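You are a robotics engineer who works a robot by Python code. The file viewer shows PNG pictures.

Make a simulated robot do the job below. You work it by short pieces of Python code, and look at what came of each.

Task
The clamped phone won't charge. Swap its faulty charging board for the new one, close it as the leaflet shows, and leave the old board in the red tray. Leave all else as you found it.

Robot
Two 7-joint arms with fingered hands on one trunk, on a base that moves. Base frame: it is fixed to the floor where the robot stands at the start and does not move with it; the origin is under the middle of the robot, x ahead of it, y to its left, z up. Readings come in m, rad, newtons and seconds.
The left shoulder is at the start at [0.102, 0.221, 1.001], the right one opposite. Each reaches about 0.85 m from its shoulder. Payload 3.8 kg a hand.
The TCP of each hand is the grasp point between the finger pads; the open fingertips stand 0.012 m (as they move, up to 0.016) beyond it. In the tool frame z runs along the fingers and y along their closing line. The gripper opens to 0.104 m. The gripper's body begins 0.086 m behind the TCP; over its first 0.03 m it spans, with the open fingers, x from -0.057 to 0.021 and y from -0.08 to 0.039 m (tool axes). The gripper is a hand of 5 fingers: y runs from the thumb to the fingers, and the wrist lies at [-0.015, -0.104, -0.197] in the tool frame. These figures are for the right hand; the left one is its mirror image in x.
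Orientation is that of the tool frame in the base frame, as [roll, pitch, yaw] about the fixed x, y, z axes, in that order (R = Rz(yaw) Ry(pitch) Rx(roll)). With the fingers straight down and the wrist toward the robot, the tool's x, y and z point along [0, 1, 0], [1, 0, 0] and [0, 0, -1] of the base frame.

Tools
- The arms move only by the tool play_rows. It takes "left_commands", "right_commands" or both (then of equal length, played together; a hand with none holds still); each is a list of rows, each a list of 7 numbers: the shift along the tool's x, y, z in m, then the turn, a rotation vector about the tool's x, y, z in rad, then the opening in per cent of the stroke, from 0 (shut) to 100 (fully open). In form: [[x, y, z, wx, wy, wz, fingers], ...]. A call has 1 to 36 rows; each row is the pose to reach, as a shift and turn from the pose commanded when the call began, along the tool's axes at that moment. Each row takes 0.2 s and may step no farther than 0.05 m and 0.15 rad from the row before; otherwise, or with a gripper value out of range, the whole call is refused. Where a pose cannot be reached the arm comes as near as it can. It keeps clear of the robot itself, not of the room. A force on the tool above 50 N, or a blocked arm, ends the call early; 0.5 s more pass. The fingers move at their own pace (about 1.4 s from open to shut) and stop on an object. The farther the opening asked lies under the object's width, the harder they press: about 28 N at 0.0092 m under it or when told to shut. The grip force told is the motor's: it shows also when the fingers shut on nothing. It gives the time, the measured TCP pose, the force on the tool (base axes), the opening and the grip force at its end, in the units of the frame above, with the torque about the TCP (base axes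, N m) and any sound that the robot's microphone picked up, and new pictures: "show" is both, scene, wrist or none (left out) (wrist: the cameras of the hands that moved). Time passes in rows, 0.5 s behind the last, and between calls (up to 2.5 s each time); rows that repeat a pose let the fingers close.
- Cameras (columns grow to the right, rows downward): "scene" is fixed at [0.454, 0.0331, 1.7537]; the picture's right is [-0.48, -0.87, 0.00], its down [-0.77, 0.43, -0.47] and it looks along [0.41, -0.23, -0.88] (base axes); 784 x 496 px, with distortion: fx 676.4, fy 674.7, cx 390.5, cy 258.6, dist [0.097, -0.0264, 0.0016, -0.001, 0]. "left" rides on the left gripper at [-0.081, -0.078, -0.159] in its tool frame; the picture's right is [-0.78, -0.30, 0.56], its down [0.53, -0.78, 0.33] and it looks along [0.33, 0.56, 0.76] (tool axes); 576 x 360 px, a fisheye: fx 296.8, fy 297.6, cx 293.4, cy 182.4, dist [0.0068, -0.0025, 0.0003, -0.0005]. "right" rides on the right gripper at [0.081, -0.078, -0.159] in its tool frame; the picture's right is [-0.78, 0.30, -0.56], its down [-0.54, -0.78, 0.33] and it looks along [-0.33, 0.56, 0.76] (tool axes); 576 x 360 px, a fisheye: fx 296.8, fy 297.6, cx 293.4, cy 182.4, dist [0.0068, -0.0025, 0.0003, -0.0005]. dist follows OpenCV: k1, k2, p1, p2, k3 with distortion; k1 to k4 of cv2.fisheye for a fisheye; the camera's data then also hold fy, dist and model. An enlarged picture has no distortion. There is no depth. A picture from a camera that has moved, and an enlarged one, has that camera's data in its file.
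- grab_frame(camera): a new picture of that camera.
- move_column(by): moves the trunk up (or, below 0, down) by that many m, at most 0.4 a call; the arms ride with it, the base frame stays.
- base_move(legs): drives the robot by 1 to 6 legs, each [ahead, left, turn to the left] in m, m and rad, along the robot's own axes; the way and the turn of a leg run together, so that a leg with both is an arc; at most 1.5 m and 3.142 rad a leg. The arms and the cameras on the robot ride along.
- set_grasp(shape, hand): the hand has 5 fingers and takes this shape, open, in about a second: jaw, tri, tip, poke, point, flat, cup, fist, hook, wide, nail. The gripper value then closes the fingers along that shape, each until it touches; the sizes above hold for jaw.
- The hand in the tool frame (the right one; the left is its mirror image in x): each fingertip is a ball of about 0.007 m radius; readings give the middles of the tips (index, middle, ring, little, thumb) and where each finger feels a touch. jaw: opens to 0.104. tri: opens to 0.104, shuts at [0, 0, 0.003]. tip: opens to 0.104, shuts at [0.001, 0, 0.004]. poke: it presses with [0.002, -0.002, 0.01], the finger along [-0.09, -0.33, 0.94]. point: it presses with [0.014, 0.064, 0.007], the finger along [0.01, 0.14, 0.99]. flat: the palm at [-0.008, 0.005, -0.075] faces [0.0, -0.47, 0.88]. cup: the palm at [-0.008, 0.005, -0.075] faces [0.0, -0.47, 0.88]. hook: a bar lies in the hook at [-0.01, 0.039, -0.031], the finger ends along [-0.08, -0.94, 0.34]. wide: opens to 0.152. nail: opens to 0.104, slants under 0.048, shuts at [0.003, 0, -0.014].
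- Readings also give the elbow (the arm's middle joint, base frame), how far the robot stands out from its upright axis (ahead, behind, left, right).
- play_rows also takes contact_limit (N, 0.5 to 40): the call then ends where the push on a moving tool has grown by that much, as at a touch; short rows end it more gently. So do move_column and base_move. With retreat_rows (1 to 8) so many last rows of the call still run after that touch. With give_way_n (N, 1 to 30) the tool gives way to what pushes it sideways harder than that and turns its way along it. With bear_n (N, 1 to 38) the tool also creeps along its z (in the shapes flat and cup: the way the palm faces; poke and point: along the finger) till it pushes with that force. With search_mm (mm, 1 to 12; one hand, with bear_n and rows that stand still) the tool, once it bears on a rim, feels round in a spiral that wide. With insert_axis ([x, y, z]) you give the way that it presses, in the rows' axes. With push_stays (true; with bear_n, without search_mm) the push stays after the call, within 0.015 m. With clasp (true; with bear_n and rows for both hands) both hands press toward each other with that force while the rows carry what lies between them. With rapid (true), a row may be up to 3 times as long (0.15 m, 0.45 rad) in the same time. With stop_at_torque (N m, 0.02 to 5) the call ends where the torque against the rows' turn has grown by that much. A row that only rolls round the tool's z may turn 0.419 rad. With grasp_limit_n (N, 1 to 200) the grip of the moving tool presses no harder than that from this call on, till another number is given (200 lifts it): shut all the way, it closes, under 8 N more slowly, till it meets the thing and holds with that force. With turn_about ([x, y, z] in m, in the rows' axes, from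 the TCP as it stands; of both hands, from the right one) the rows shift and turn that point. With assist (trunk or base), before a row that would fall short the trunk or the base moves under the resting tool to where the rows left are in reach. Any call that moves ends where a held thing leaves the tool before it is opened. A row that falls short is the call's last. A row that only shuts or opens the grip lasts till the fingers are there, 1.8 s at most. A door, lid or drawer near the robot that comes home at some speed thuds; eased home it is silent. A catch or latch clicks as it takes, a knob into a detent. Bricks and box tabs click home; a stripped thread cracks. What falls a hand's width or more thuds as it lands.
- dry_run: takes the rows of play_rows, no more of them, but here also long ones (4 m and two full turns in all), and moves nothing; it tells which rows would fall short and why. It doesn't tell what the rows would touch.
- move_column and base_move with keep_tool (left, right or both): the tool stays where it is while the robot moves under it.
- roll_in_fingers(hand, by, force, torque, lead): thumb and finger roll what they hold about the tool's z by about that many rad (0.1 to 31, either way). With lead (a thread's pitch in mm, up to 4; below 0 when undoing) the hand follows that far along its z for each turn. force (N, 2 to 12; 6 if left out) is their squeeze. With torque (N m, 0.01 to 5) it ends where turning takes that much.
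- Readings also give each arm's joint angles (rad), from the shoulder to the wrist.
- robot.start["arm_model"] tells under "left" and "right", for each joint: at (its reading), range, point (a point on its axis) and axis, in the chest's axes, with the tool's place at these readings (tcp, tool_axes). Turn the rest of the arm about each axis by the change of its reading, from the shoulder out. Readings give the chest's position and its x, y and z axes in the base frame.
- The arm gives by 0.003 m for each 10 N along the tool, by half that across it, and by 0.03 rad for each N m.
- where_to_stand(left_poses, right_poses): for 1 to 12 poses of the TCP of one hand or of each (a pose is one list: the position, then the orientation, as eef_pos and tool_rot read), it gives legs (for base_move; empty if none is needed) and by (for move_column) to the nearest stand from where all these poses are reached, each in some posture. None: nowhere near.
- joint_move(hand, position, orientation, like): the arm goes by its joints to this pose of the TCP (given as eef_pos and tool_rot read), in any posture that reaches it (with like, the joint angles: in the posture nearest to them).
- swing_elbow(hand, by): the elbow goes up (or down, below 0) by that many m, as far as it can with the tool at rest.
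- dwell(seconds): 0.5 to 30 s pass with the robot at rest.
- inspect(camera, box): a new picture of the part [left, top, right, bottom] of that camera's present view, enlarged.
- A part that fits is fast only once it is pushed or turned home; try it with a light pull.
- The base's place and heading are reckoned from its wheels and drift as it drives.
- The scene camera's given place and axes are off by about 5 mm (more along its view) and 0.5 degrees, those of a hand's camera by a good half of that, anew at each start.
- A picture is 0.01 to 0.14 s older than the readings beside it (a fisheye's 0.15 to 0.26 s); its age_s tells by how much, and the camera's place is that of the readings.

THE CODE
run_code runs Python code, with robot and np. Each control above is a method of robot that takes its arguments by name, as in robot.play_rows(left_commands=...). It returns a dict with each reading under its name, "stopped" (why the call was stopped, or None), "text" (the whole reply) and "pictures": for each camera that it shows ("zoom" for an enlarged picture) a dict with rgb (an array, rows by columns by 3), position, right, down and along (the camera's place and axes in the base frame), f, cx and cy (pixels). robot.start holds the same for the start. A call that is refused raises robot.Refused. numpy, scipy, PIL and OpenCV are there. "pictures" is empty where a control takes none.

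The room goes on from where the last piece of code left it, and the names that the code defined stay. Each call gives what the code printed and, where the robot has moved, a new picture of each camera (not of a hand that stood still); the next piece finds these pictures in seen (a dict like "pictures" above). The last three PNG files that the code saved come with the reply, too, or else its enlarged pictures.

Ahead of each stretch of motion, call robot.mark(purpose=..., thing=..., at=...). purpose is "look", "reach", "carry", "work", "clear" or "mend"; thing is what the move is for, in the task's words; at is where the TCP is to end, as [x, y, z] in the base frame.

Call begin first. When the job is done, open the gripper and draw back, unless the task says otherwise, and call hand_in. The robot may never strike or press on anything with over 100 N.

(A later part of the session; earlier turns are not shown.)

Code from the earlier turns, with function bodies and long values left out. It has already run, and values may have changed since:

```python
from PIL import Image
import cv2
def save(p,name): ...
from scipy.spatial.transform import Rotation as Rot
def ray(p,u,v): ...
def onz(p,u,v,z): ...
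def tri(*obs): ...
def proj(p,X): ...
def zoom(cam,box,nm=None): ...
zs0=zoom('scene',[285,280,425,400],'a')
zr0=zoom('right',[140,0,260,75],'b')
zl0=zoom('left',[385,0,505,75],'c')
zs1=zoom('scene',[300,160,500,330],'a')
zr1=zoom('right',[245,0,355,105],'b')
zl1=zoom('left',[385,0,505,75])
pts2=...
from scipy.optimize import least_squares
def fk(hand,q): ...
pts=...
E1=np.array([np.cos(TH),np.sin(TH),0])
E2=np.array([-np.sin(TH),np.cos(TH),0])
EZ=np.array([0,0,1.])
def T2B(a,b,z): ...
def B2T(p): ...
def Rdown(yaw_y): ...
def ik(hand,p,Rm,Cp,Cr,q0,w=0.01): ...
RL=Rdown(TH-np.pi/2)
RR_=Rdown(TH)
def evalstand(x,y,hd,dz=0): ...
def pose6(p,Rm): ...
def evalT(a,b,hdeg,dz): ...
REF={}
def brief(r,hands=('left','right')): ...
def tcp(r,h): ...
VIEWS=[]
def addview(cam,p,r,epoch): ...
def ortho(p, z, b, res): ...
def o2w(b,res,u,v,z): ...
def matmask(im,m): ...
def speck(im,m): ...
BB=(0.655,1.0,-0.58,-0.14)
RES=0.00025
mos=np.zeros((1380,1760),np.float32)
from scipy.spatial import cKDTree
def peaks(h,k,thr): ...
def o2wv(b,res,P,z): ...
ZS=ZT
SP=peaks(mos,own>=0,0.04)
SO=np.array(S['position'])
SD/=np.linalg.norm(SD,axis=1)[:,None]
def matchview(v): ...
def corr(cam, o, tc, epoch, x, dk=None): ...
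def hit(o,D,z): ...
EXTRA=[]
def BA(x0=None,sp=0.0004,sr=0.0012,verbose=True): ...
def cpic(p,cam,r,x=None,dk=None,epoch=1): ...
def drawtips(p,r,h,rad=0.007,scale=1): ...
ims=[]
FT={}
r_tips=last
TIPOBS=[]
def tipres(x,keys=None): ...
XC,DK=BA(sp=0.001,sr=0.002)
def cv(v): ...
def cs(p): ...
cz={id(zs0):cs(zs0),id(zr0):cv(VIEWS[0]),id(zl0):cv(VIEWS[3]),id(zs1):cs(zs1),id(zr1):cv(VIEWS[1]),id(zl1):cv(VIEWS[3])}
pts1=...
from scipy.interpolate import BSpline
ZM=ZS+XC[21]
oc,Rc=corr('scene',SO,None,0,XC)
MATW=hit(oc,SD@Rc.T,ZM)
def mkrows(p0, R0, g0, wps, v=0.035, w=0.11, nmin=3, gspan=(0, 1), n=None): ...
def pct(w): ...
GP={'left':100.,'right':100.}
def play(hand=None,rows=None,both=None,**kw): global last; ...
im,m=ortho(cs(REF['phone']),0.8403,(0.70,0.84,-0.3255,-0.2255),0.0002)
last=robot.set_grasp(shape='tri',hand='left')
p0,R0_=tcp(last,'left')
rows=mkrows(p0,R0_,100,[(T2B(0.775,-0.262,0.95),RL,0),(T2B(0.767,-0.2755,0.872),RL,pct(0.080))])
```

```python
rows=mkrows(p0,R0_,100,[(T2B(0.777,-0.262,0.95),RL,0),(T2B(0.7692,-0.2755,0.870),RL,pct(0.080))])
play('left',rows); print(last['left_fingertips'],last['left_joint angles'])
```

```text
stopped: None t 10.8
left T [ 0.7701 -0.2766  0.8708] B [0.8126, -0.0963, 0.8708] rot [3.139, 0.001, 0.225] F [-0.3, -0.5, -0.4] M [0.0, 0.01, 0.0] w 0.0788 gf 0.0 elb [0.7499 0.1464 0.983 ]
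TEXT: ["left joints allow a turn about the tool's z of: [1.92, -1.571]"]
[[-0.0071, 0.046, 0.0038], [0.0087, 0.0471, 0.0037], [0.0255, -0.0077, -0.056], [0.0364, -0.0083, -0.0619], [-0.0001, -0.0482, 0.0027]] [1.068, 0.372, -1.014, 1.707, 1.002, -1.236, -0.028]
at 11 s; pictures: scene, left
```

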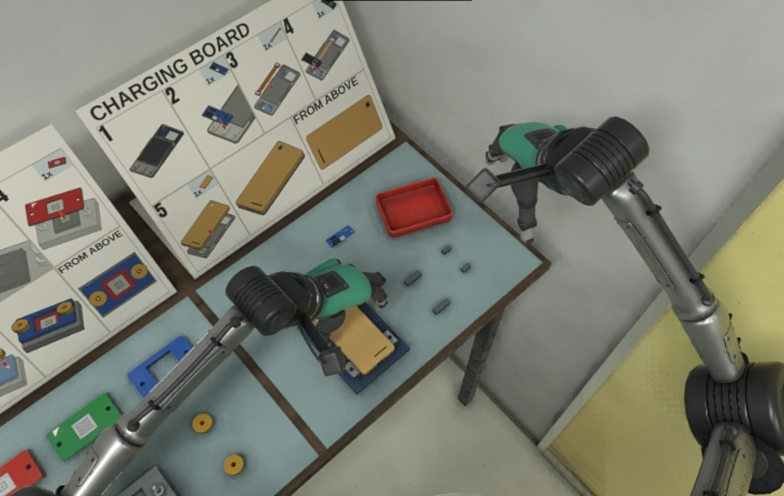

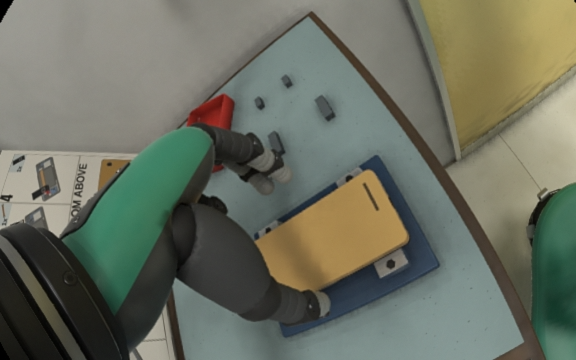

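```python
LOC={}
def locate(h,r=None,maxtiles=6,keep=True,verbose=True):
    r=last if r is None else r
    g=robot.grab_frame(camera=h)['pictures'][h]; gc=cpic(g,h,r)
    D=MATW-gc['position']; ok=(D@gc['along'])>0.02
    uv=proj(gc,MATW[ok]); uv=uv[(uv[:,0]>0)&(uv[:,0]<576)&(uv[:,1]>0)&(uv[:,1]<360)]
    f=cv2.medianBlur(g['rgb'],3).astype(np.float32)+1; gr=f[...,1]/f[...,0]; bg=f[...,2]/f[...,1]
    vis=(gr>1.07)&(gr<1.4)&(bg>.9)&(bg<1.13)&(f[...,1]>88)
    uv=uv[vis[uv[:,1].astype(int),uv[:,0].astype(int)]]
    vs=[]
    for _ in range(maxtiles):
        best=None
        for x0 in range(0,576-130+1,20):
            for y0 in range(0,360-130+1,23):
                m=(uv[:,0]>x0)&(uv[:,0]<x0+130)&(uv[:,1]>y0)&(uv[:,1]<y0+130)
                if best is None or m.sum()>best[0]: best=(m.sum(),x0,y0,m)
        if best[0]<7: break
        uv=uv[~best[3]]
        v=dict(cam=h,p=zoom(h,[best[1],best[2],best[1]+130,best[2]+130]),tcp=tcp(r,h),epoch=1,key=(h,r['clock']))
        # match with the corrected camera, in the scene's nominal frame
        v['idx'],v['dirs']=match2(v,r)
        if len(v['idx'])>=6: vs.append(v)
    if not vs: print('locate failed'); return None
    def res(dk):
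        o,R_=corr(h,np.array(vs[0]['p']['position']),vs[0]['tcp'],1,XC,dk); out=[]
        for v in vs:
            D=MATW[v['idx']]-o; n=np.linalg.norm(D,axis=1)[:,None]; out.append(((D/n-v['dirs']@R_.T)*n/0.0001).ravel())
        return np.concatenate(out+[dk/np.array([.01]*3+[.004]*3)])
    s=least_squares(res,np.zeros(6),x_scale=0.001,loss='soft_l1'); dk=s.x
    sd=np.sqrt(np.diag(np.linalg.inv(s.jac.T@s.jac)))
    tp,tR=tcp(r,h); P=tp+dk[3:]; Rt=Rot.from_rotvec(dk[:3]).as_matrix()@tR
    if keep: VIEWS.extend(vs)
    LOC[h]=dict(dk=dk,r=r,P=P,R=Rt)
    if verbose: print('locate',h,'n',[len(v['idx']) for v in vs],'dk',np.round(dk*1000,2),'sd',np.round(sd[3:]*1000,2),'med',round(float(np.median(abs(s.fun))),2),'TCP',B2T(P),'rot err(T,mrad)',np.round(B2T(Rot.from_matrix(Rt@(RL if h=='left' else RR_).T).as_rotvec())*1000,1))
    return P,Rt
MATP=np.stack([(BB[3]-MATW@E2)/RES-.5,(BB[1]-MATW@E1)/RES-.5],1); MT=cKDTree(MATP)
mosc=np.zeros(mos.shape,np.float32)
for (u,v_),a in zip(MATP,SP[:,2]):
    if 0<=u<1759 and 0<=v_<1379: mosc[int(round(v_)),int(round(u))]=1
mosc=cv2.GaussianBlur(mosc,(0,0),3)
def match2(v,r):
    pc=cpic(v['p'],v['cam'],r); im,m=ortho(pc,ZM,BB,RES); h,k=speck(im,m); P=peaks(h,k,0.03)
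    none=np.zeros(0,int),np.zeros((0,3))
    if len(P)<6: return none
    pr=np.array([MATP[j]-q[:2] for q in P for j in MT.query_ball_point(q[:2],28)])
    if len(pr)<6: return none
    cnt=cKDTree(pr).query_ball_point(pr,3.0,return_length=True); off=pr[cnt.argmax()]
    d,i=MT.query(P[:,:2]+off); g=d<5
    for thr in [3,2,1.5]:
        if g.sum()<6: return none
        A_,_=cv2.estimateAffine2D(P[g,:2],MATP[i[g]],ransacReprojThreshold=1.2)
        if A_ is None or abs(A_[:,:2]-np.eye(2)).max()>0.05: return none
        d,i=MT.query(P[:,:2]@A_[:,:2].T+A_[:,2]); g=d<thr
    D=o2wv(BB,RES,P[g],ZM)-pc['position']; D/=np.linalg.norm(D,axis=1)[:,None]
    _,Rc=corr(v['cam'],np.array(v['p']['position']),v['tcp'],1,XC)
    return i[g],D@Rc
def lz(cam,X,size,nm=None):
    # enlarged, calibrated picture round the world point X; size in m
    g=robot.grab_frame(camera=cam)['pictures'][cam]
    cf=(lambda p:cs(p)) if cam=='scene' else (lambda p:cpic(p,cam,last,dk=LOC[cam]['dk'] if cam in LOC and np.allclose(tcp(LOC[cam]['r'],cam)[0],tcp(last,cam)[0],atol=1e-6) else None))
    gc=cf(g); u,v=proj(gc,X)[0]; s=size/np.linalg.norm(X-gc['position'])*g['f']/2
    H,W=g['rgb'].shape[:2]
    return cf(zoom(cam,[max(0,u-s),max(0,v-s),min(W,u+s),min(H,v+s)],nm))
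def drawtips2(p,h,rad=0.007):
    tp,tR=LOC[h]['P'],LOC[h]['R']; im=p['rgb'].copy()
    for t in last[h+'_fingertips']:
        X=tp+tR@np.array(t); d=X-p['position']
        if d@p['along']<0.03: continue
        n=d/np.linalg.norm(d); a=np.cross(n,[0,0.1,1.]); a/=np.linalg.norm(a); b=np.cross(n,a)
        ring=proj(p,X+rad*(np.cos(np.linspace(0,6.283,40))[:,None]*a+np.sin(np.linspace(0,6.283,40))[:,None]*b))
        cv2.polylines(im,[(ring*16).astype(np.int32)],True,(255,0,0),1,cv2.LINE_AA,4)
    return im
locate('left'); locate('right')
Xf=LOC['left']['P']+LOC['left']['R']@np.array([0,0.047,0.004]); Xt=LOC['left']['P']+LOC['left']['R']@np.array([0,-0.048,0.003])
a=lz('right',Xf,0.06); b=lz('right',Xt,0.06); c=lz('scene',Xf,0.06); d=lz('left',Xf,0.06); e=lz('left',Xt,0.05)
Image.fromarray(np.hstack([drawtips2(a,'left'),drawtips2(b,'left')])).save('a.png'); Image.fromarray(drawtips2(c,'left')).save('b.png'); Image.fromarray(np.hstack([drawtips2(d,'left'),drawtips2(e,'left')])).save('c.png')
```

```text
locate left n [106, 31, 47, 26, 21] dk [ 1.71 -0.66  1.63 -0.66  0.47  1.38] sd [0.02 0.01 0.03] med 0.16 TCP [ 0.7696 -0.276   0.8722] rot err(T,mrad) [-1.1 -0.  -0.3]
locate right n [121, 97, 49, 48] dk [ 0.54 -1.59  0.   -0.5   0.27 -0.89] sd [0.05 0.05 0.05] med 0.27 TCP [ 0.698  -0.4832  1.0646] rot err(T,mrad) [   4.6   -2.  -475.7]
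at 11 s; pictures: a.png, b.png, c.png
```

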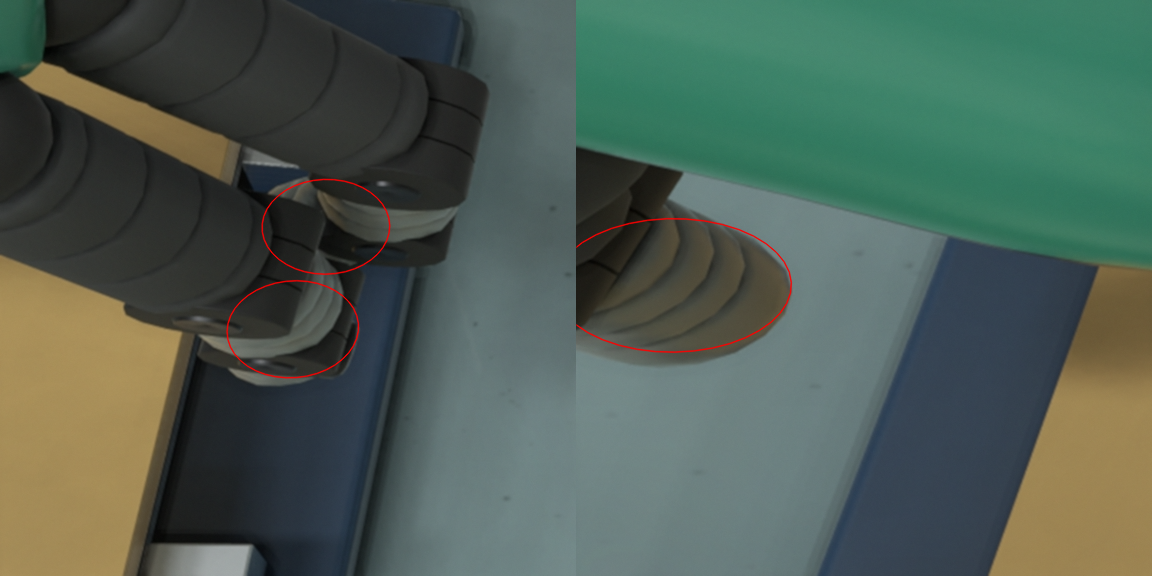

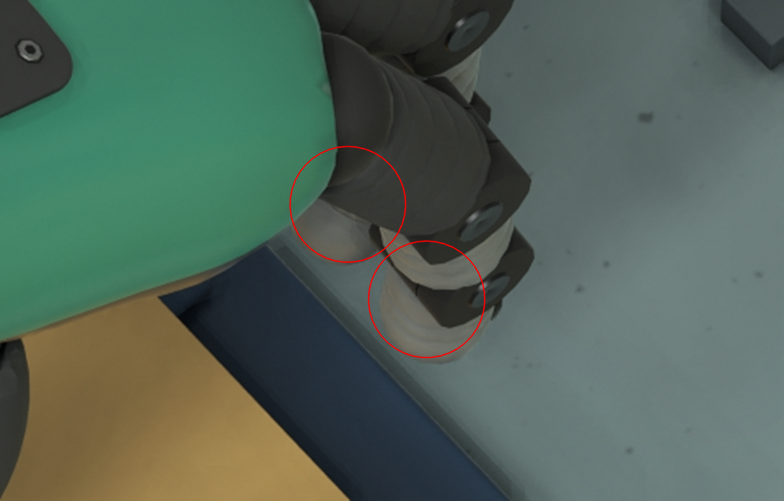

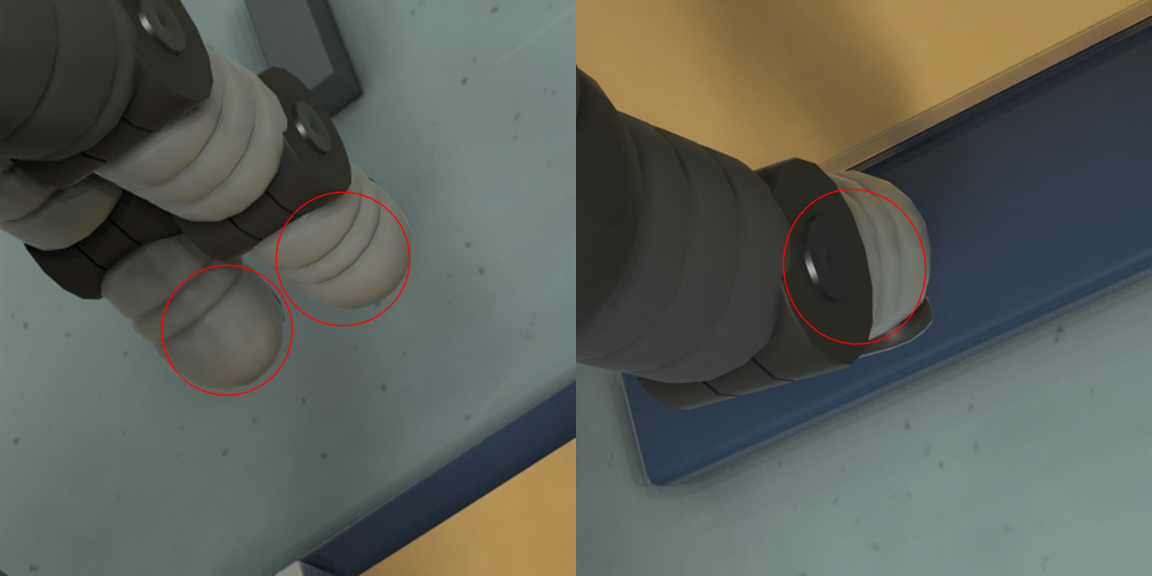

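```python
def here(h):
    L=LOC.get(h)
    if L is not None and np.allclose(tcp(L['r'],h)[0],tcp(last,h)[0],atol=1e-6): return L['P'],L['R']
    return tcp(last,h)
COVER_G=T2B(0.7692,-0.2755,0.8403)
p0,R0_=here('left')
rows=mkrows(p0,R0_,GP['left'],[(COVER_G,RL,pct(0.070))],v=0.010,n=6)
rows+= [rows[-1][:6]+[0.]]
play('left',rows,grasp_limit_n=20); print(last['left_fingertips']); print([l for l in last['text'].split('\n') if 'touch' in l])
locate('left')
d=lz('left',COVER_G-0.03*E2,0.07); e=lz('left',COVER_G+0.03*E2,0.06)
Image.fromarray(np.hstack([drawtips2(d,'left'),drawtips2(e,'left')])).save('c.png')
```

```text
stopped: None t 13.8
left T [ 0.7697 -0.2757  0.8449] B [0.812, -0.0955, 0.8449] rot [3.13, -0.001, 0.229] F [-0.4, -0.2, 9.0] M [-0.32, -0.06, 0.02] w 0.0431 gf 20.1 elb [0.7447 0.1476 0.9728]
TEXT: ["left joints allow a turn about the tool's z of: [1.745, -1.745]"]
[[-0.0085, 0.0283, 0.0043], [0.0088, 0.0316, 0.0029], [0.0238, -0.0068, -0.062], [0.0366, -0.0081, -0.0677], [0.0002, -0.0274, 0.0016]]
['left_touch: [[-0.0108, 0.0288, 0.0098], [0.0061, 0.0288, 0.0105], -, -, [0.0046, -0.0302, 0.0092]]']
locate left n [111, 29, 22, 20, 28] dk [ 1.38 -0.59  1.62  0.4  -0.24  2.7 ] sd [0.02 0.01 0.02] med 0.15 TCP [ 0.77   -0.276   0.8476] rot err(T,mrad) [-10.4  -1.9   3.7]
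at 14 s; pictures: scene, left, c.png
```

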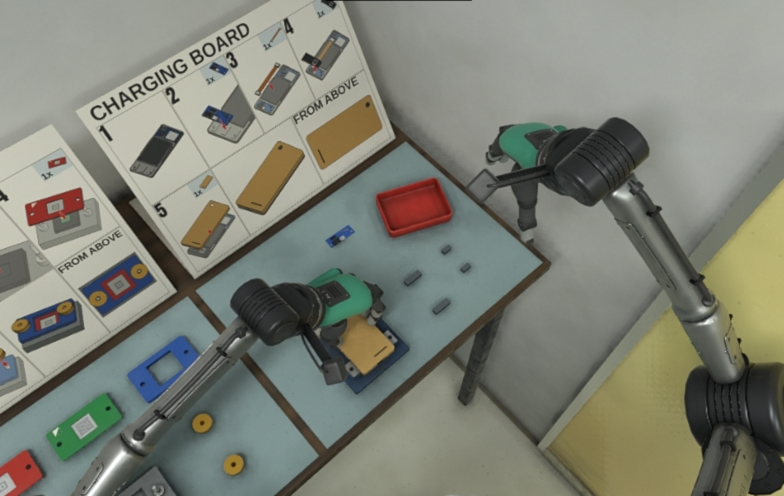

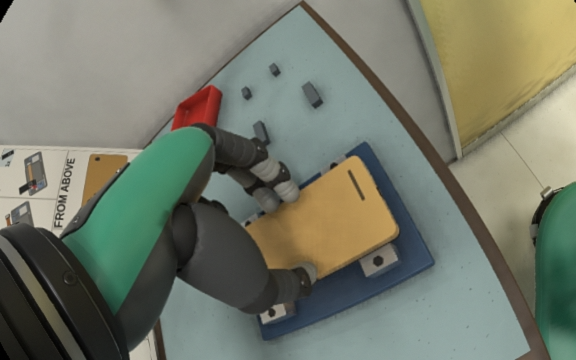

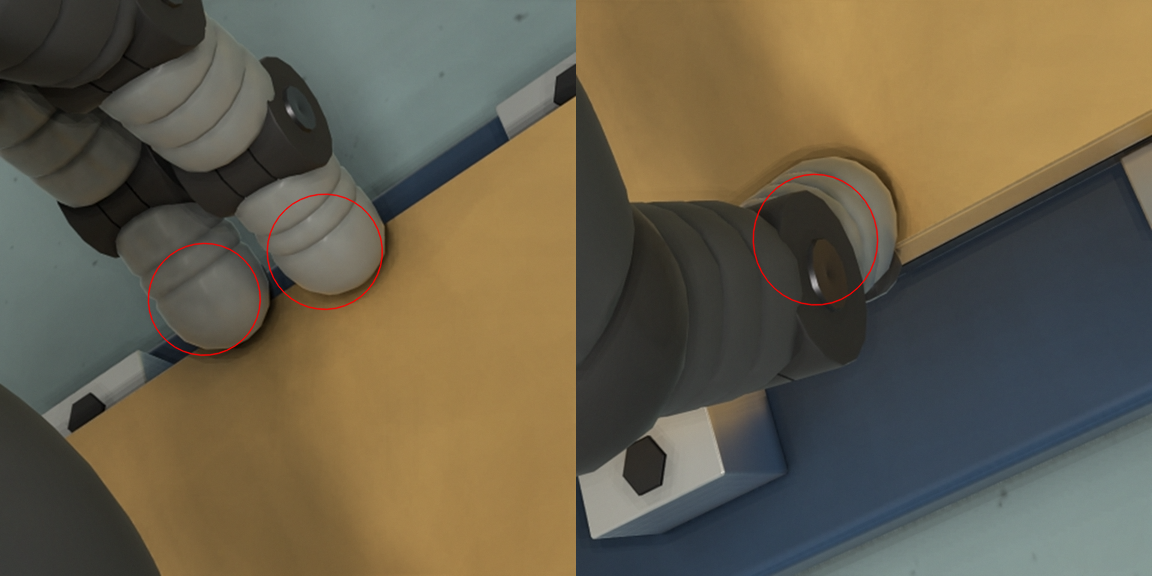

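```python
robot.mark(purpose='mend',thing="the phone's back cover",at=list(map(float,COVER_G)))
play('left',[[0,0,0,0,0,0,pct(0.074)]]); print(last['left_fingertips'],last.get('left_touch'))
locate('left')
d=lz('left',COVER_G-0.03*E2,0.07); e=lz('left',COVER_G+0.03*E2,0.06)
Image.fromarray(np.hstack([drawtips2(d,'left'),drawtips2(e,'left')])).save('c.png')
```

```text
stopped: None t 15.4
left T [ 0.7698 -0.2758  0.8446] B [0.8121, -0.0956, 0.8446] rot [3.13, -0.001, 0.229] F [0.1, 0.6, 0.5] M [-0.01, 0.0, -0.04] w 0.0738 gf 0.1 elb [0.7439 0.1492 0.9699]
TEXT: ["left joints allow a turn about the tool's z of: [1.745, -1.745]"]
[[-0.0077, 0.044, 0.0044], [0.0085, 0.0439, 0.0035], [0.0244, -0.007, -0.0552], [0.0358, -0.0084, -0.0618], [-0.0002, -0.0461, 0.0034]] None
locate left n [109, 29, 22, 47, 20] dk [-0.31 -0.34  1.28  0.2  -0.51  2.89] sd [0.02 0.01 0.03] med 0.18 TCP [ 0.7699 -0.2764  0.8475] rot err(T,mrad) [-12.   -1.3   3.4]
at 15 s; pictures: scene, left, c.png
```

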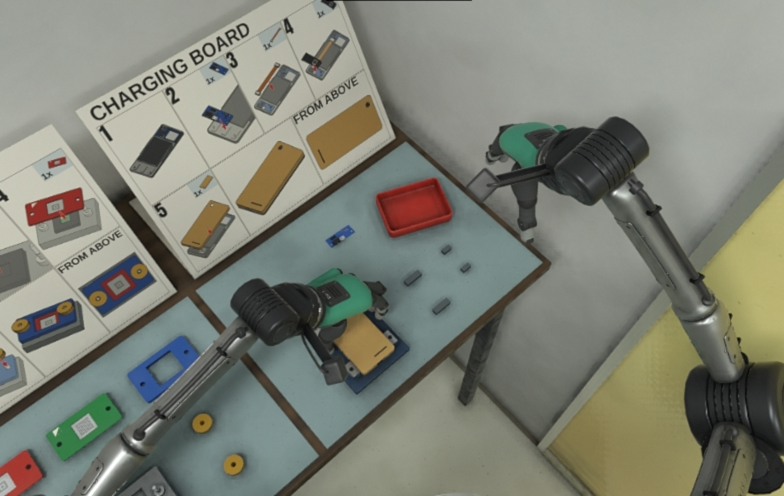

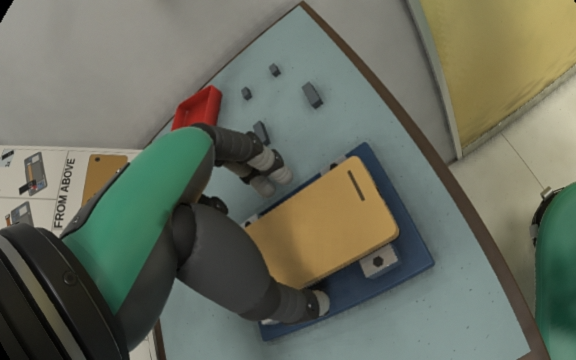

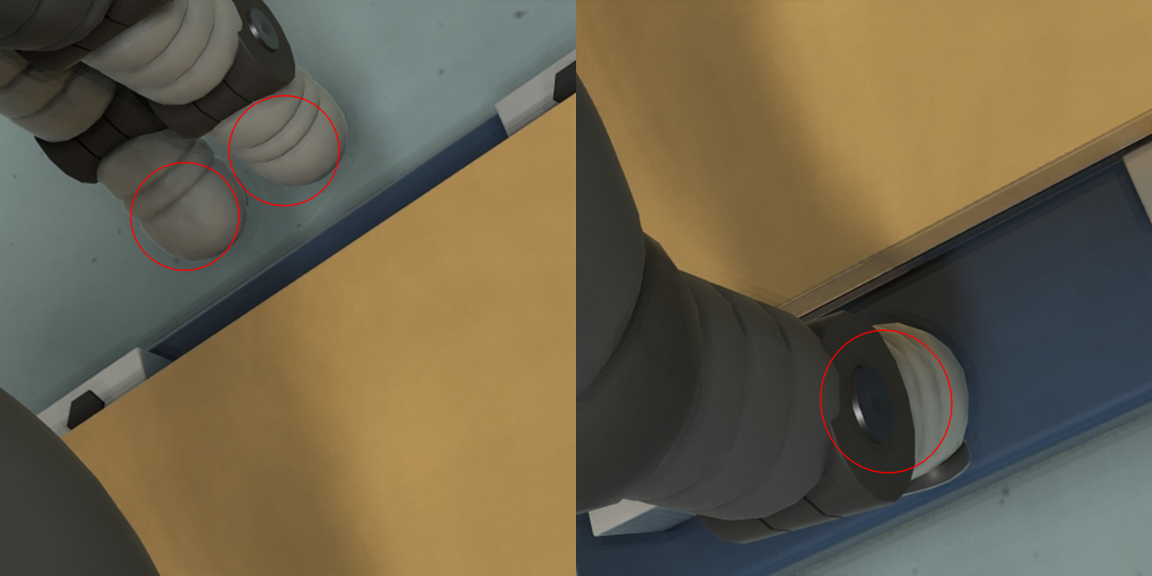

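```python
COVER_G=T2B(0.7692,-0.2755,0.8378)
p0,R0_=here('left')
rows=mkrows(p0,R0_,GP['left'],[(COVER_G,RL,GP['left'])],n=3)
play('left',rows)
P,Rt=locate('left')
if abs(P[2]-COVER_G[2])<0.001 and abs(last['left_wrist_force'][2])<2:
    play('left',[[0,0,0,0,0,0,0.]],grasp_limit_n=20); print(last['left_fingertips'],last.get('left_touch'))
    locate('left')
d=lz('left',COVER_G-0.03*E2,0.07); e=lz('left',COVER_G+0.03*E2,0.06)
Image.fromarray(np.hstack([drawtips2(d,'left'),drawtips2(e,'left')])).save('c.png')
```

```text
stopped: None t 16.5
left T [ 0.7694 -0.2745  0.8278] B [0.8114, -0.0944, 0.8278] rot [-3.133, 0.0, 0.229] F [0.5, 0.4, -0.2] M [0.0, 0.0, 0.01] w 0.0737 gf 0.2 elb [0.7434 0.1506 0.9674]
TEXT: ["left joints allow a turn about the tool's z of: [1.745, -1.745]"]
locate left n [108, 32, 36, 21, 40] dk [-0.76  0.16  1.53  0.54  0.5   1.98] sd [0.01 0.01 0.02] med 0.12 TCP [ 0.77   -0.2741  0.8298] rot err(T,mrad) [7.9 0.3 3.6]
at 16 s; pictures: scene, left, c.png
```

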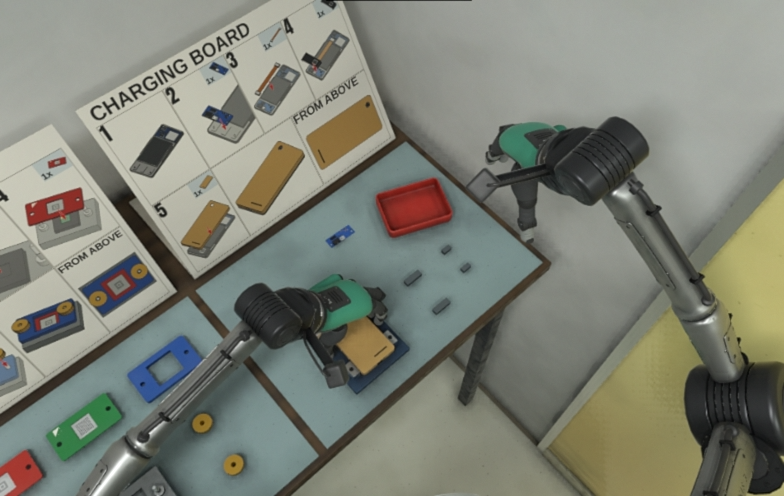

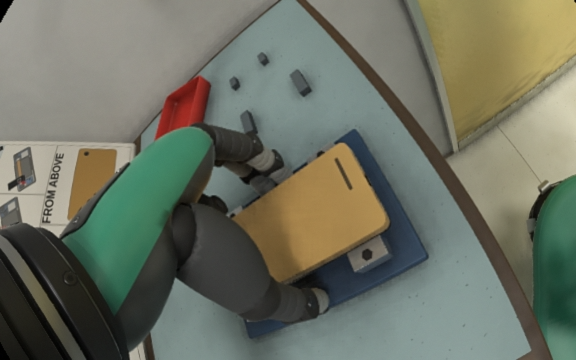

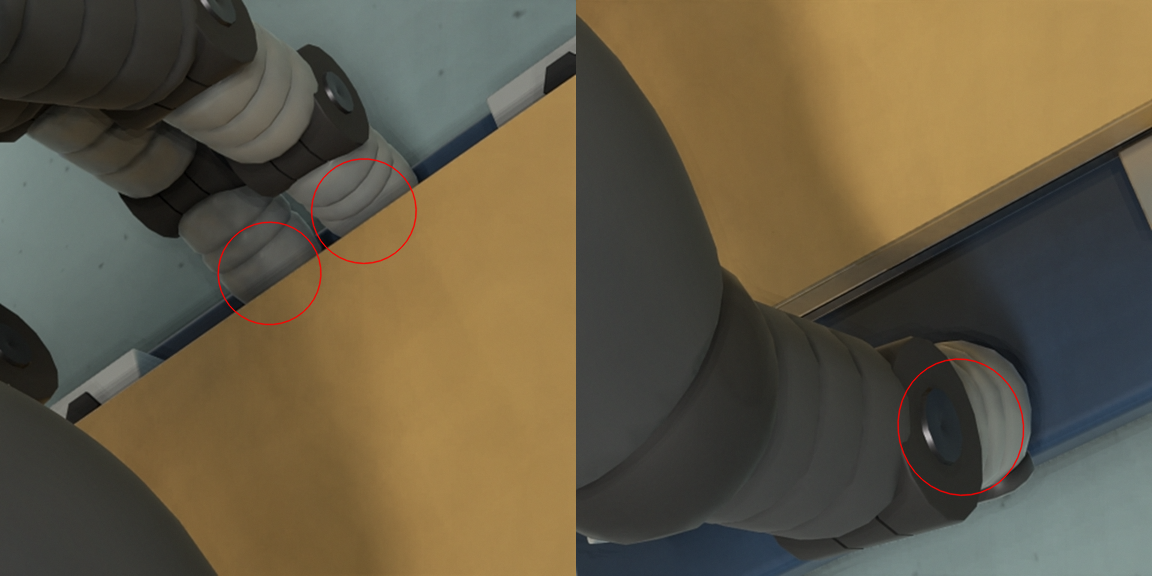

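```python
COVER_G=T2B(0.7700,-0.2757,0.8377)
p0,R0_=here('left')
rows=mkrows(p0,R0_,GP['left'],[(COVER_G,RL,GP['left'])],n=3)
play('left',rows)
P,Rt=locate('left')
if abs(P[2]-COVER_G[2])<0.001 and abs(last['left_wrist_force'][2])<2:
    play('left',[[0,0,0,0,0,0,0.]],grasp_limit_n=20); print(last['left_fingertips'],last.get('left_touch'))
    locate('left')
d=lz('left',COVER_G-0.03*E2,0.07); e=lz('left',COVER_G+0.03*E2,0.06)
Image.fromarray(np.hstack([drawtips2(d,'left'),drawtips2(e,'left')])).save('c.png')
```

```text
stopped: None t 17.5
left T [ 0.7687 -0.2761  0.8363] B [0.8111, -0.0961, 0.8363] rot [-3.132, 0.0, 0.219] F [-0.6, 0.4, -0.1] M [0.02, 0.01, 0.01] w 0.0737 gf 0.1 elb [0.7446 0.1448 0.9705]
TEXT: ["left joints allow a turn about the tool's z of: [1.745, -1.745]"]
locate left n [103, 28, 39, 21, 41] dk [ 2.32 -1.29  0.36 -0.47  0.59  0.32] sd [0.01 0.01 0.02] med 0.14 TCP [ 0.7684 -0.2754  0.8366] rot err(T,mrad) [11.6 -1.8 -7.5]
at 17 s; pictures: scene, left, c.png
```

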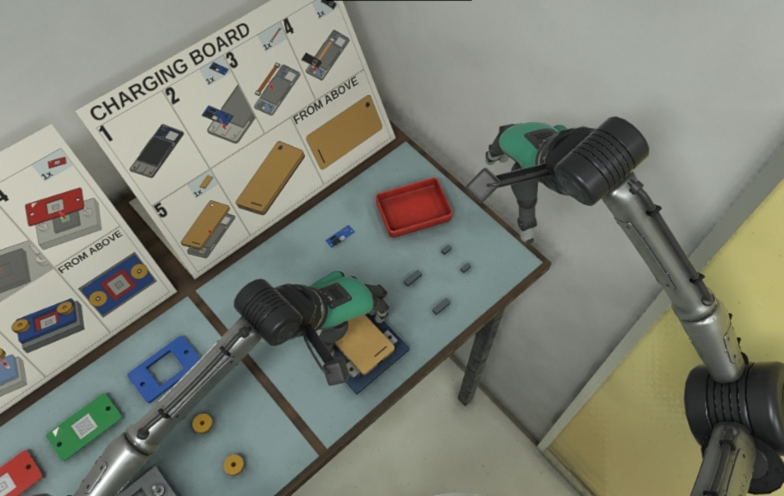

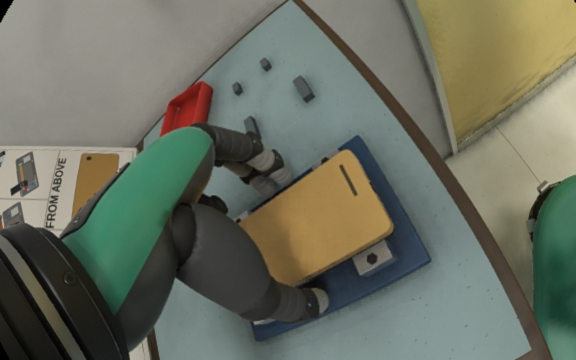

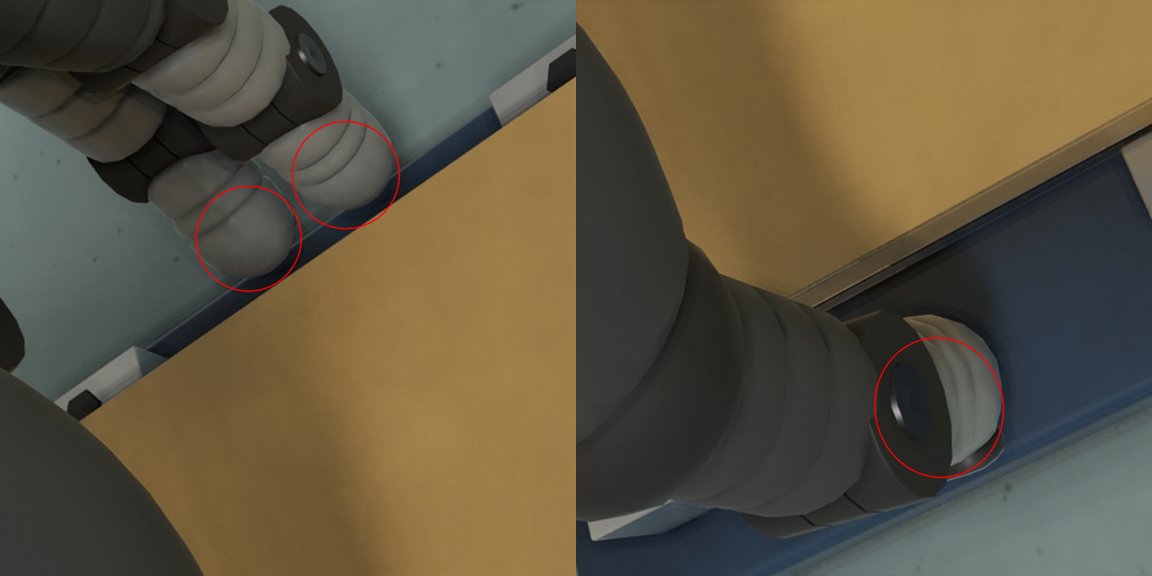

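```python
robot.mark(purpose='reach',thing="the phone's back cover",at=list(map(float,COVER_G)))
play('left',[[0,0,0,0,0,0,0.]],grasp_limit_n=20); print(last['left_fingertips'],last.get('left_touch'))
COVER_SEAT=locate('left')
COVP0=[lz('left',T2B(0.72,-0.2755,0.838),0.085,'a')]
d=lz('left',COVER_G-0.03*E2,0.07); e=lz('left',COVER_G+0.03*E2,0.06)
Image.fromarray(np.hstack([drawtips2(d,'left'),drawtips2(e,'left')])).save('c.png')
```

```text
stopped: None t 19.0
left T [ 0.7689 -0.2761  0.8361] B [0.8113, -0.0961, 0.8361] rot [-3.132, 0.0, 0.219] F [0.3, -1.1, 1.5] M [0.03, 0.0, 0.0] w 0.0532 gf 19.8 elb [0.7446 0.1448 0.9705]
TEXT: ["left joints allow a turn about the tool's z of: [1.745, -1.745]"]
[[-0.0088, 0.0339, 0.0032], [0.009, 0.034, 0.0044], [0.0255, -0.007, -0.0606], [0.0357, -0.0077, -0.0661], [-0.0002, -0.0347, 0.0035]] [[-0.0088, 0.0305, 0.0037], [0.0093, 0.0299, 0.0038], None, None, [0.0001, -0.0297, 0.0034]]
locate left n [100, 28, 40, 21, 43] dk [ 2.36 -1.21  0.35 -0.47  0.56  1.09] sd [0.01 0.01 0.02] med 0.14 TCP [ 0.7686 -0.2755  0.8372] rot err(T,mrad) [11.6 -1.7 -7.5]
at 19 s; pictures: scene, left, a.png, c.png
```

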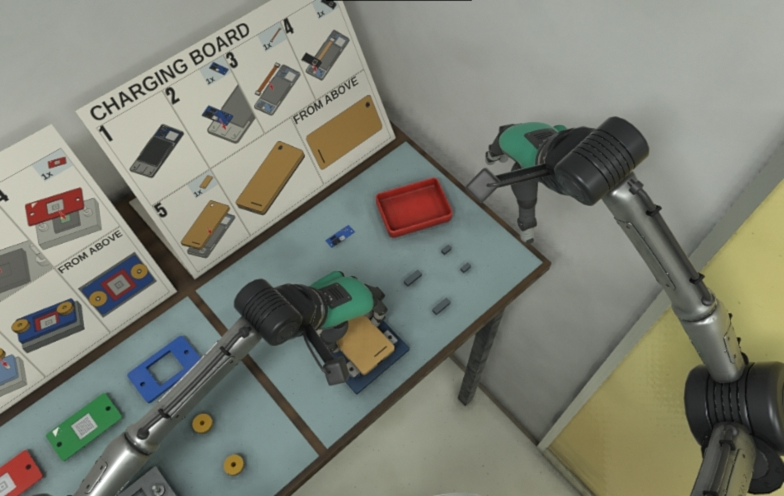

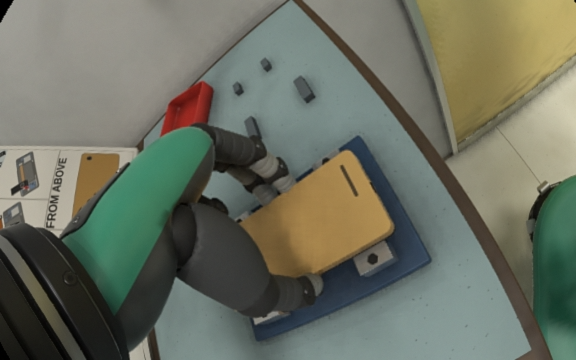

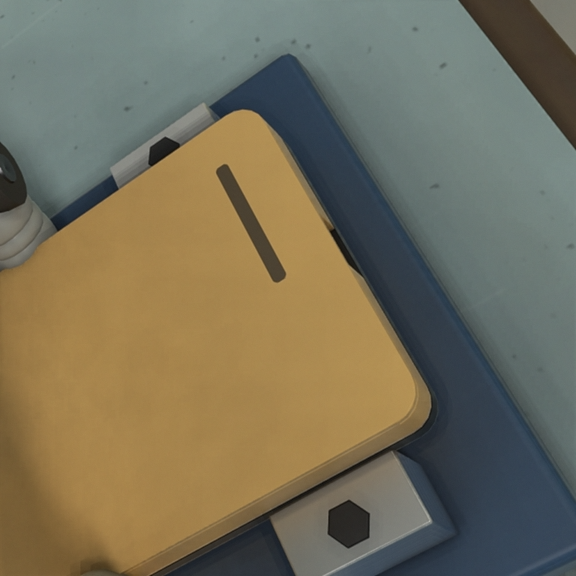

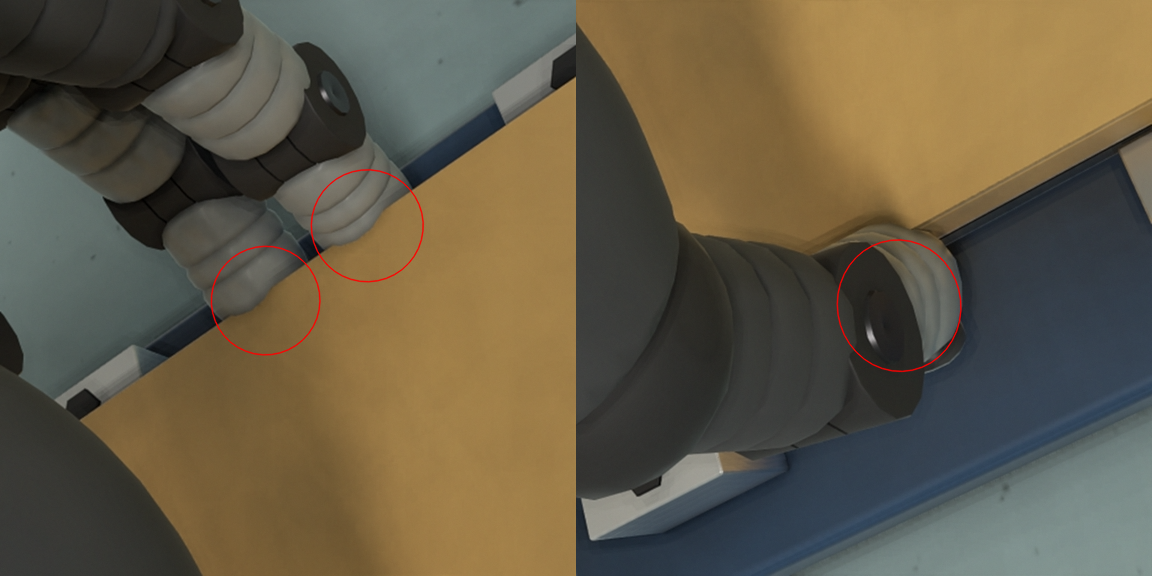

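```python
robot.mark(purpose='work',thing="the phone's back cover",at=list(map(float,COVER_G+0.028*EZ)))
p0,R0_=here('left')
rows=[[*map(float,R0_.T@(EZ*d)),0,0,0,0.] for d in [0.002,0.004,0.006,0.009,0.013,0.018,0.023,0.028]]
play('left',rows,contact_limit=22); print(last['left_fingertips'],last.get('left_touch'))
locate('left')
lz('left',T2B(0.72,-0.2755,0.85),0.11,'a');
```

```text
stopped: None t 21.0
left T [ 0.7691 -0.276   0.8636] B [0.8115, -0.0959, 0.8636] rot [-3.132, 0.0, 0.219] F [-0.6, 0.4, 0.5] M [-0.01, 0.0, -0.01] w 0.0514 gf 20.0 elb [0.7479 0.1427 0.9828]
TEXT: ["left joints allow a turn about the tool's z of: [1.92, -1.571]", 'heard: pop']
[[-0.0088, 0.0339, 0.0032], [0.009, 0.034, 0.0044], [0.0254, -0.005, -0.0649], [0.0366, -0.0063, -0.0705], [-0.0002, -0.0347, 0.0035]] [[-0.0094, 0.0296, 0.0044], [0.0091, 0.0299, 0.004], None, None, [-0.0001, -0.0302, 0.0021]]
locate left n [102, 28, 48, 26, 19] dk [ 0.37  0.07  0.04 -0.56  0.39 -0.54] sd [0.02 0.02 0.03] med 0.16 TCP [ 0.7687 -0.2755  0.8631] rot err(T,mrad) [10.  -0.  -7.9]
at 21 s; pictures: scene, left, a.png
```

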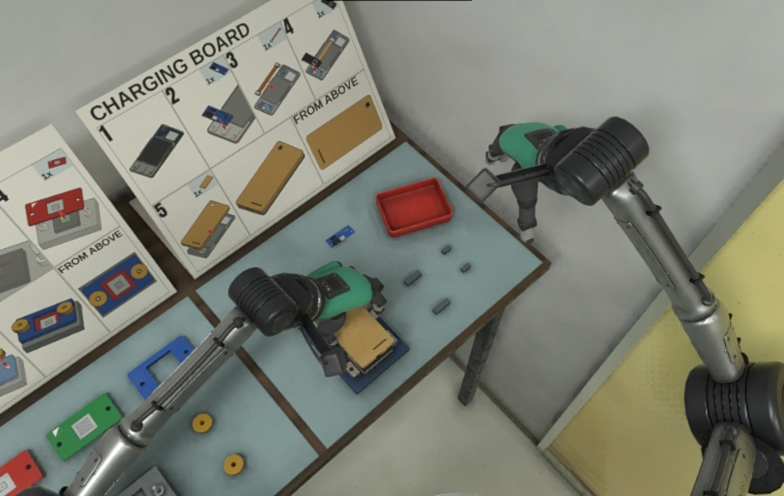

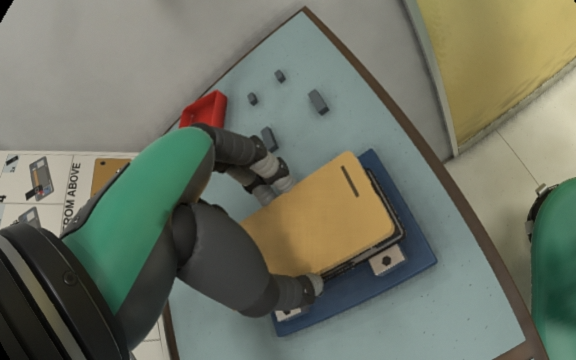

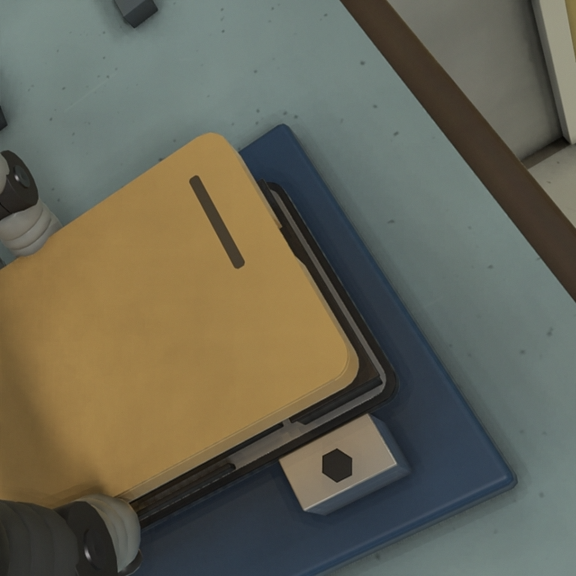

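```python
Cp=np.array(last['chest position']); Cr=np.array(last['chest axes']).T
rp=cs(REF['rests'])
im,m=ortho(rp,0.8148,(0.70,0.81,-0.51,-0.38),0.0002); Image.fromarray(im).save('a.png')
for nm,p in [('spk',T2B(.725,-.2755,.83)),('flex',T2B(.765,-.265,.83)),('flex up',T2B(.765,-.265,.88)),('short rests',T2B(.763,-.483,.81)),('short up',T2B(.763,-.483,.86)),('new',T2B(.916,-.373,.80)),('new up',T2B(.916,-.373,.85)),('tray',T2B(.865,-.49,.81)),('tray up',T2B(.865,-.49,.86))]:
    for on,Rm in [('nat',RR_),('B',RL)]:
        q,e,pts,mg=ik('right',p,Rm,Cp,Cr,np.array(last['right_joint angles']))
        print(nm,on,'err %.3f mg %.2f'%(e,mg),np.round(q,2),'elbow',np.round(B2T(pts[3]),3))
for p in [T2B(.77,-.05,.92),T2B(.80,0.0,.93),T2B(.85,-.05,.93)]:
    q,e,pts,mg=ik('left',p,RL,Cp,Cr,np.array(last['left_joint angles'])); print('park err %.3f mg %.2f'%(e,mg),np.round(q,2),'elbow',np.round(B2T(pts[3]),3))
```

```text
spk nat err 0.000 mg 0.35 [ 0.61  0.72 -0.75  2.17  0.57 -1.32  0.51] elbow [ 0.334 -0.428  0.941]
spk B err 0.000 mg 0.00 [ 1.44  0.43 -1.61  1.84  0.89 -2.01  2.45] elbow [ 0.498 -0.421  1.063]
flex nat err 0.000 mg 0.49 [ 0.71  0.59 -0.81  2.03  0.55 -1.34  0.49] elbow [ 0.374 -0.413  0.936]
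flex B err 0.000 mg 0.00 [ 0.48 -0.3  -0.5   1.66 -0.83 -2.01  1.27] elbow [ 0.451 -0.178  0.89 ]
flex up nat err 0.000 mg 0.44 [ 0.8   0.58 -0.77  2.07  0.63 -1.46  0.5 ] elbow [ 0.391 -0.42   0.95 ]
flex up B err 0.000 mg 0.00 [ 1.59  0.32 -1.61  1.71  1.02 -2.01  2.41] elbow [ 0.527 -0.402  1.103]
short rests nat err 0.000 mg 0.88 [ 0.67  0.75 -0.48  1.61  0.94 -1.12 -0.1 ] elbow [ 0.337 -0.445  0.962]
short rests B err 0.000 mg 0.17 [ 0.87  0.47 -0.73  1.52  0.13 -1.84  1.55] elbow [ 0.424 -0.406  0.953]
short up nat err 0.000 mg 0.77 [ 0.73  0.77 -0.45  1.67  0.97 -1.24 -0.07] elbow [ 0.343 -0.452  0.974]
short up B err 0.000 mg 0.06 [ 0.94  0.49 -0.71  1.57  0.17 -1.94  1.51] elbow [ 0.433 -0.415  0.969]
new nat err 0.000 mg 0.68 [ 1.02  0.28 -0.74  1.14  0.7  -1.07  0.03] elbow [ 0.483 -0.376  0.973]
new B err 0.001 mg 0.24 [ 1.31 -0.17 -0.96  0.49  0.15 -1.56  1.68] elbow [ 0.575 -0.273  1.043]
new up nat err 0.000 mg 0.70 [ 1.07  0.3  -0.73  1.21  0.72 -1.17  0.06] elbow [ 0.488 -0.385  0.988]
new up B err 0.000 mg 0.29 [ 1.33 -0.11 -0.93  0.65  0.16 -1.7   1.64] elbow [ 0.572 -0.291  1.048]
tray nat err 0.000 mg 0.86 [ 0.99  0.46 -0.59  1.12  0.87 -1.09 -0.24] elbow [ 0.445 -0.416  0.98 ]
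tray B err 0.000 mg 0.40 [ 1.18  0.18 -0.84  0.87  0.14 -1.61  1.53] elbow [ 0.522 -0.361  1.009]
tray up nat err 0.000 mg 0.81 [ 1.04  0.48 -0.57  1.19  0.88 -1.2  -0.2 ] elbow [ 0.448 -0.424  0.994]
tray up B err 0.000 mg 0.29 [ 1.23  0.21 -0.83  0.96  0.16 -1.72  1.49] elbow [ 0.523 -0.371  1.023]
park err 0.000 mg 0.20 [ 0.87  1.21 -0.75  2.31  1.46 -1.11 -0.14] elbow [0.714 0.372 1.065]
park err 0.000 mg 0.24 [ 0.34  0.88 -0.03  2.27  1.39 -1.53 -0.38] elbow [0.667 0.349 0.964]
park err 0.000 mg 0.49 [ 0.86  1.05 -0.62  2.03  1.51 -1.27 -0.36] elbow [0.729 0.34  1.036]
at 21 s; pictures: a.png
```

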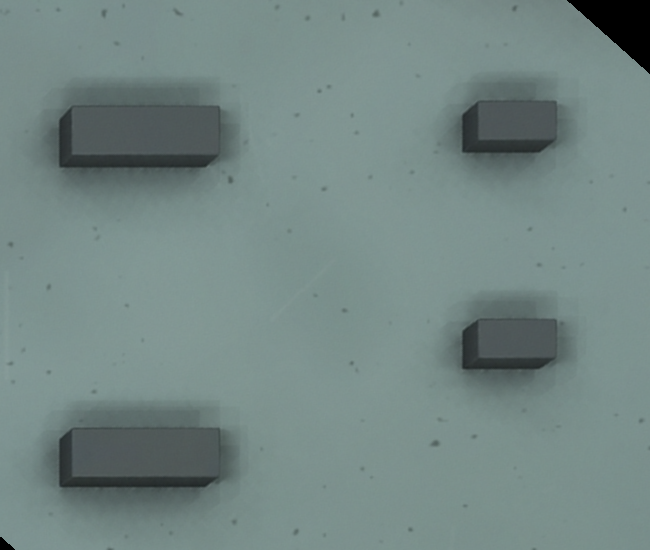

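```python
a=lz('left',T2B(0.7195,-0.409,0.811),0.055,'a')
b=lz('left',T2B(0.712,-0.25,0.860),0.04,'b')
pl=cv(VIEWS[4]); pr_=cv(VIEWS[2])
Image.fromarray(np.hstack([cv2.resize(pl['rgb'][200:380,220:400],None,fx=4,fy=4,interpolation=cv2.INTER_CUBIC),cv2.resize(pr_['rgb'][170:350,120:300],None,fx=4,fy=4,interpolation=cv2.INTER_CUBIC)])).save('c.png')
```

```text
at 21 s; pictures: a.png, b.png, c.png
```

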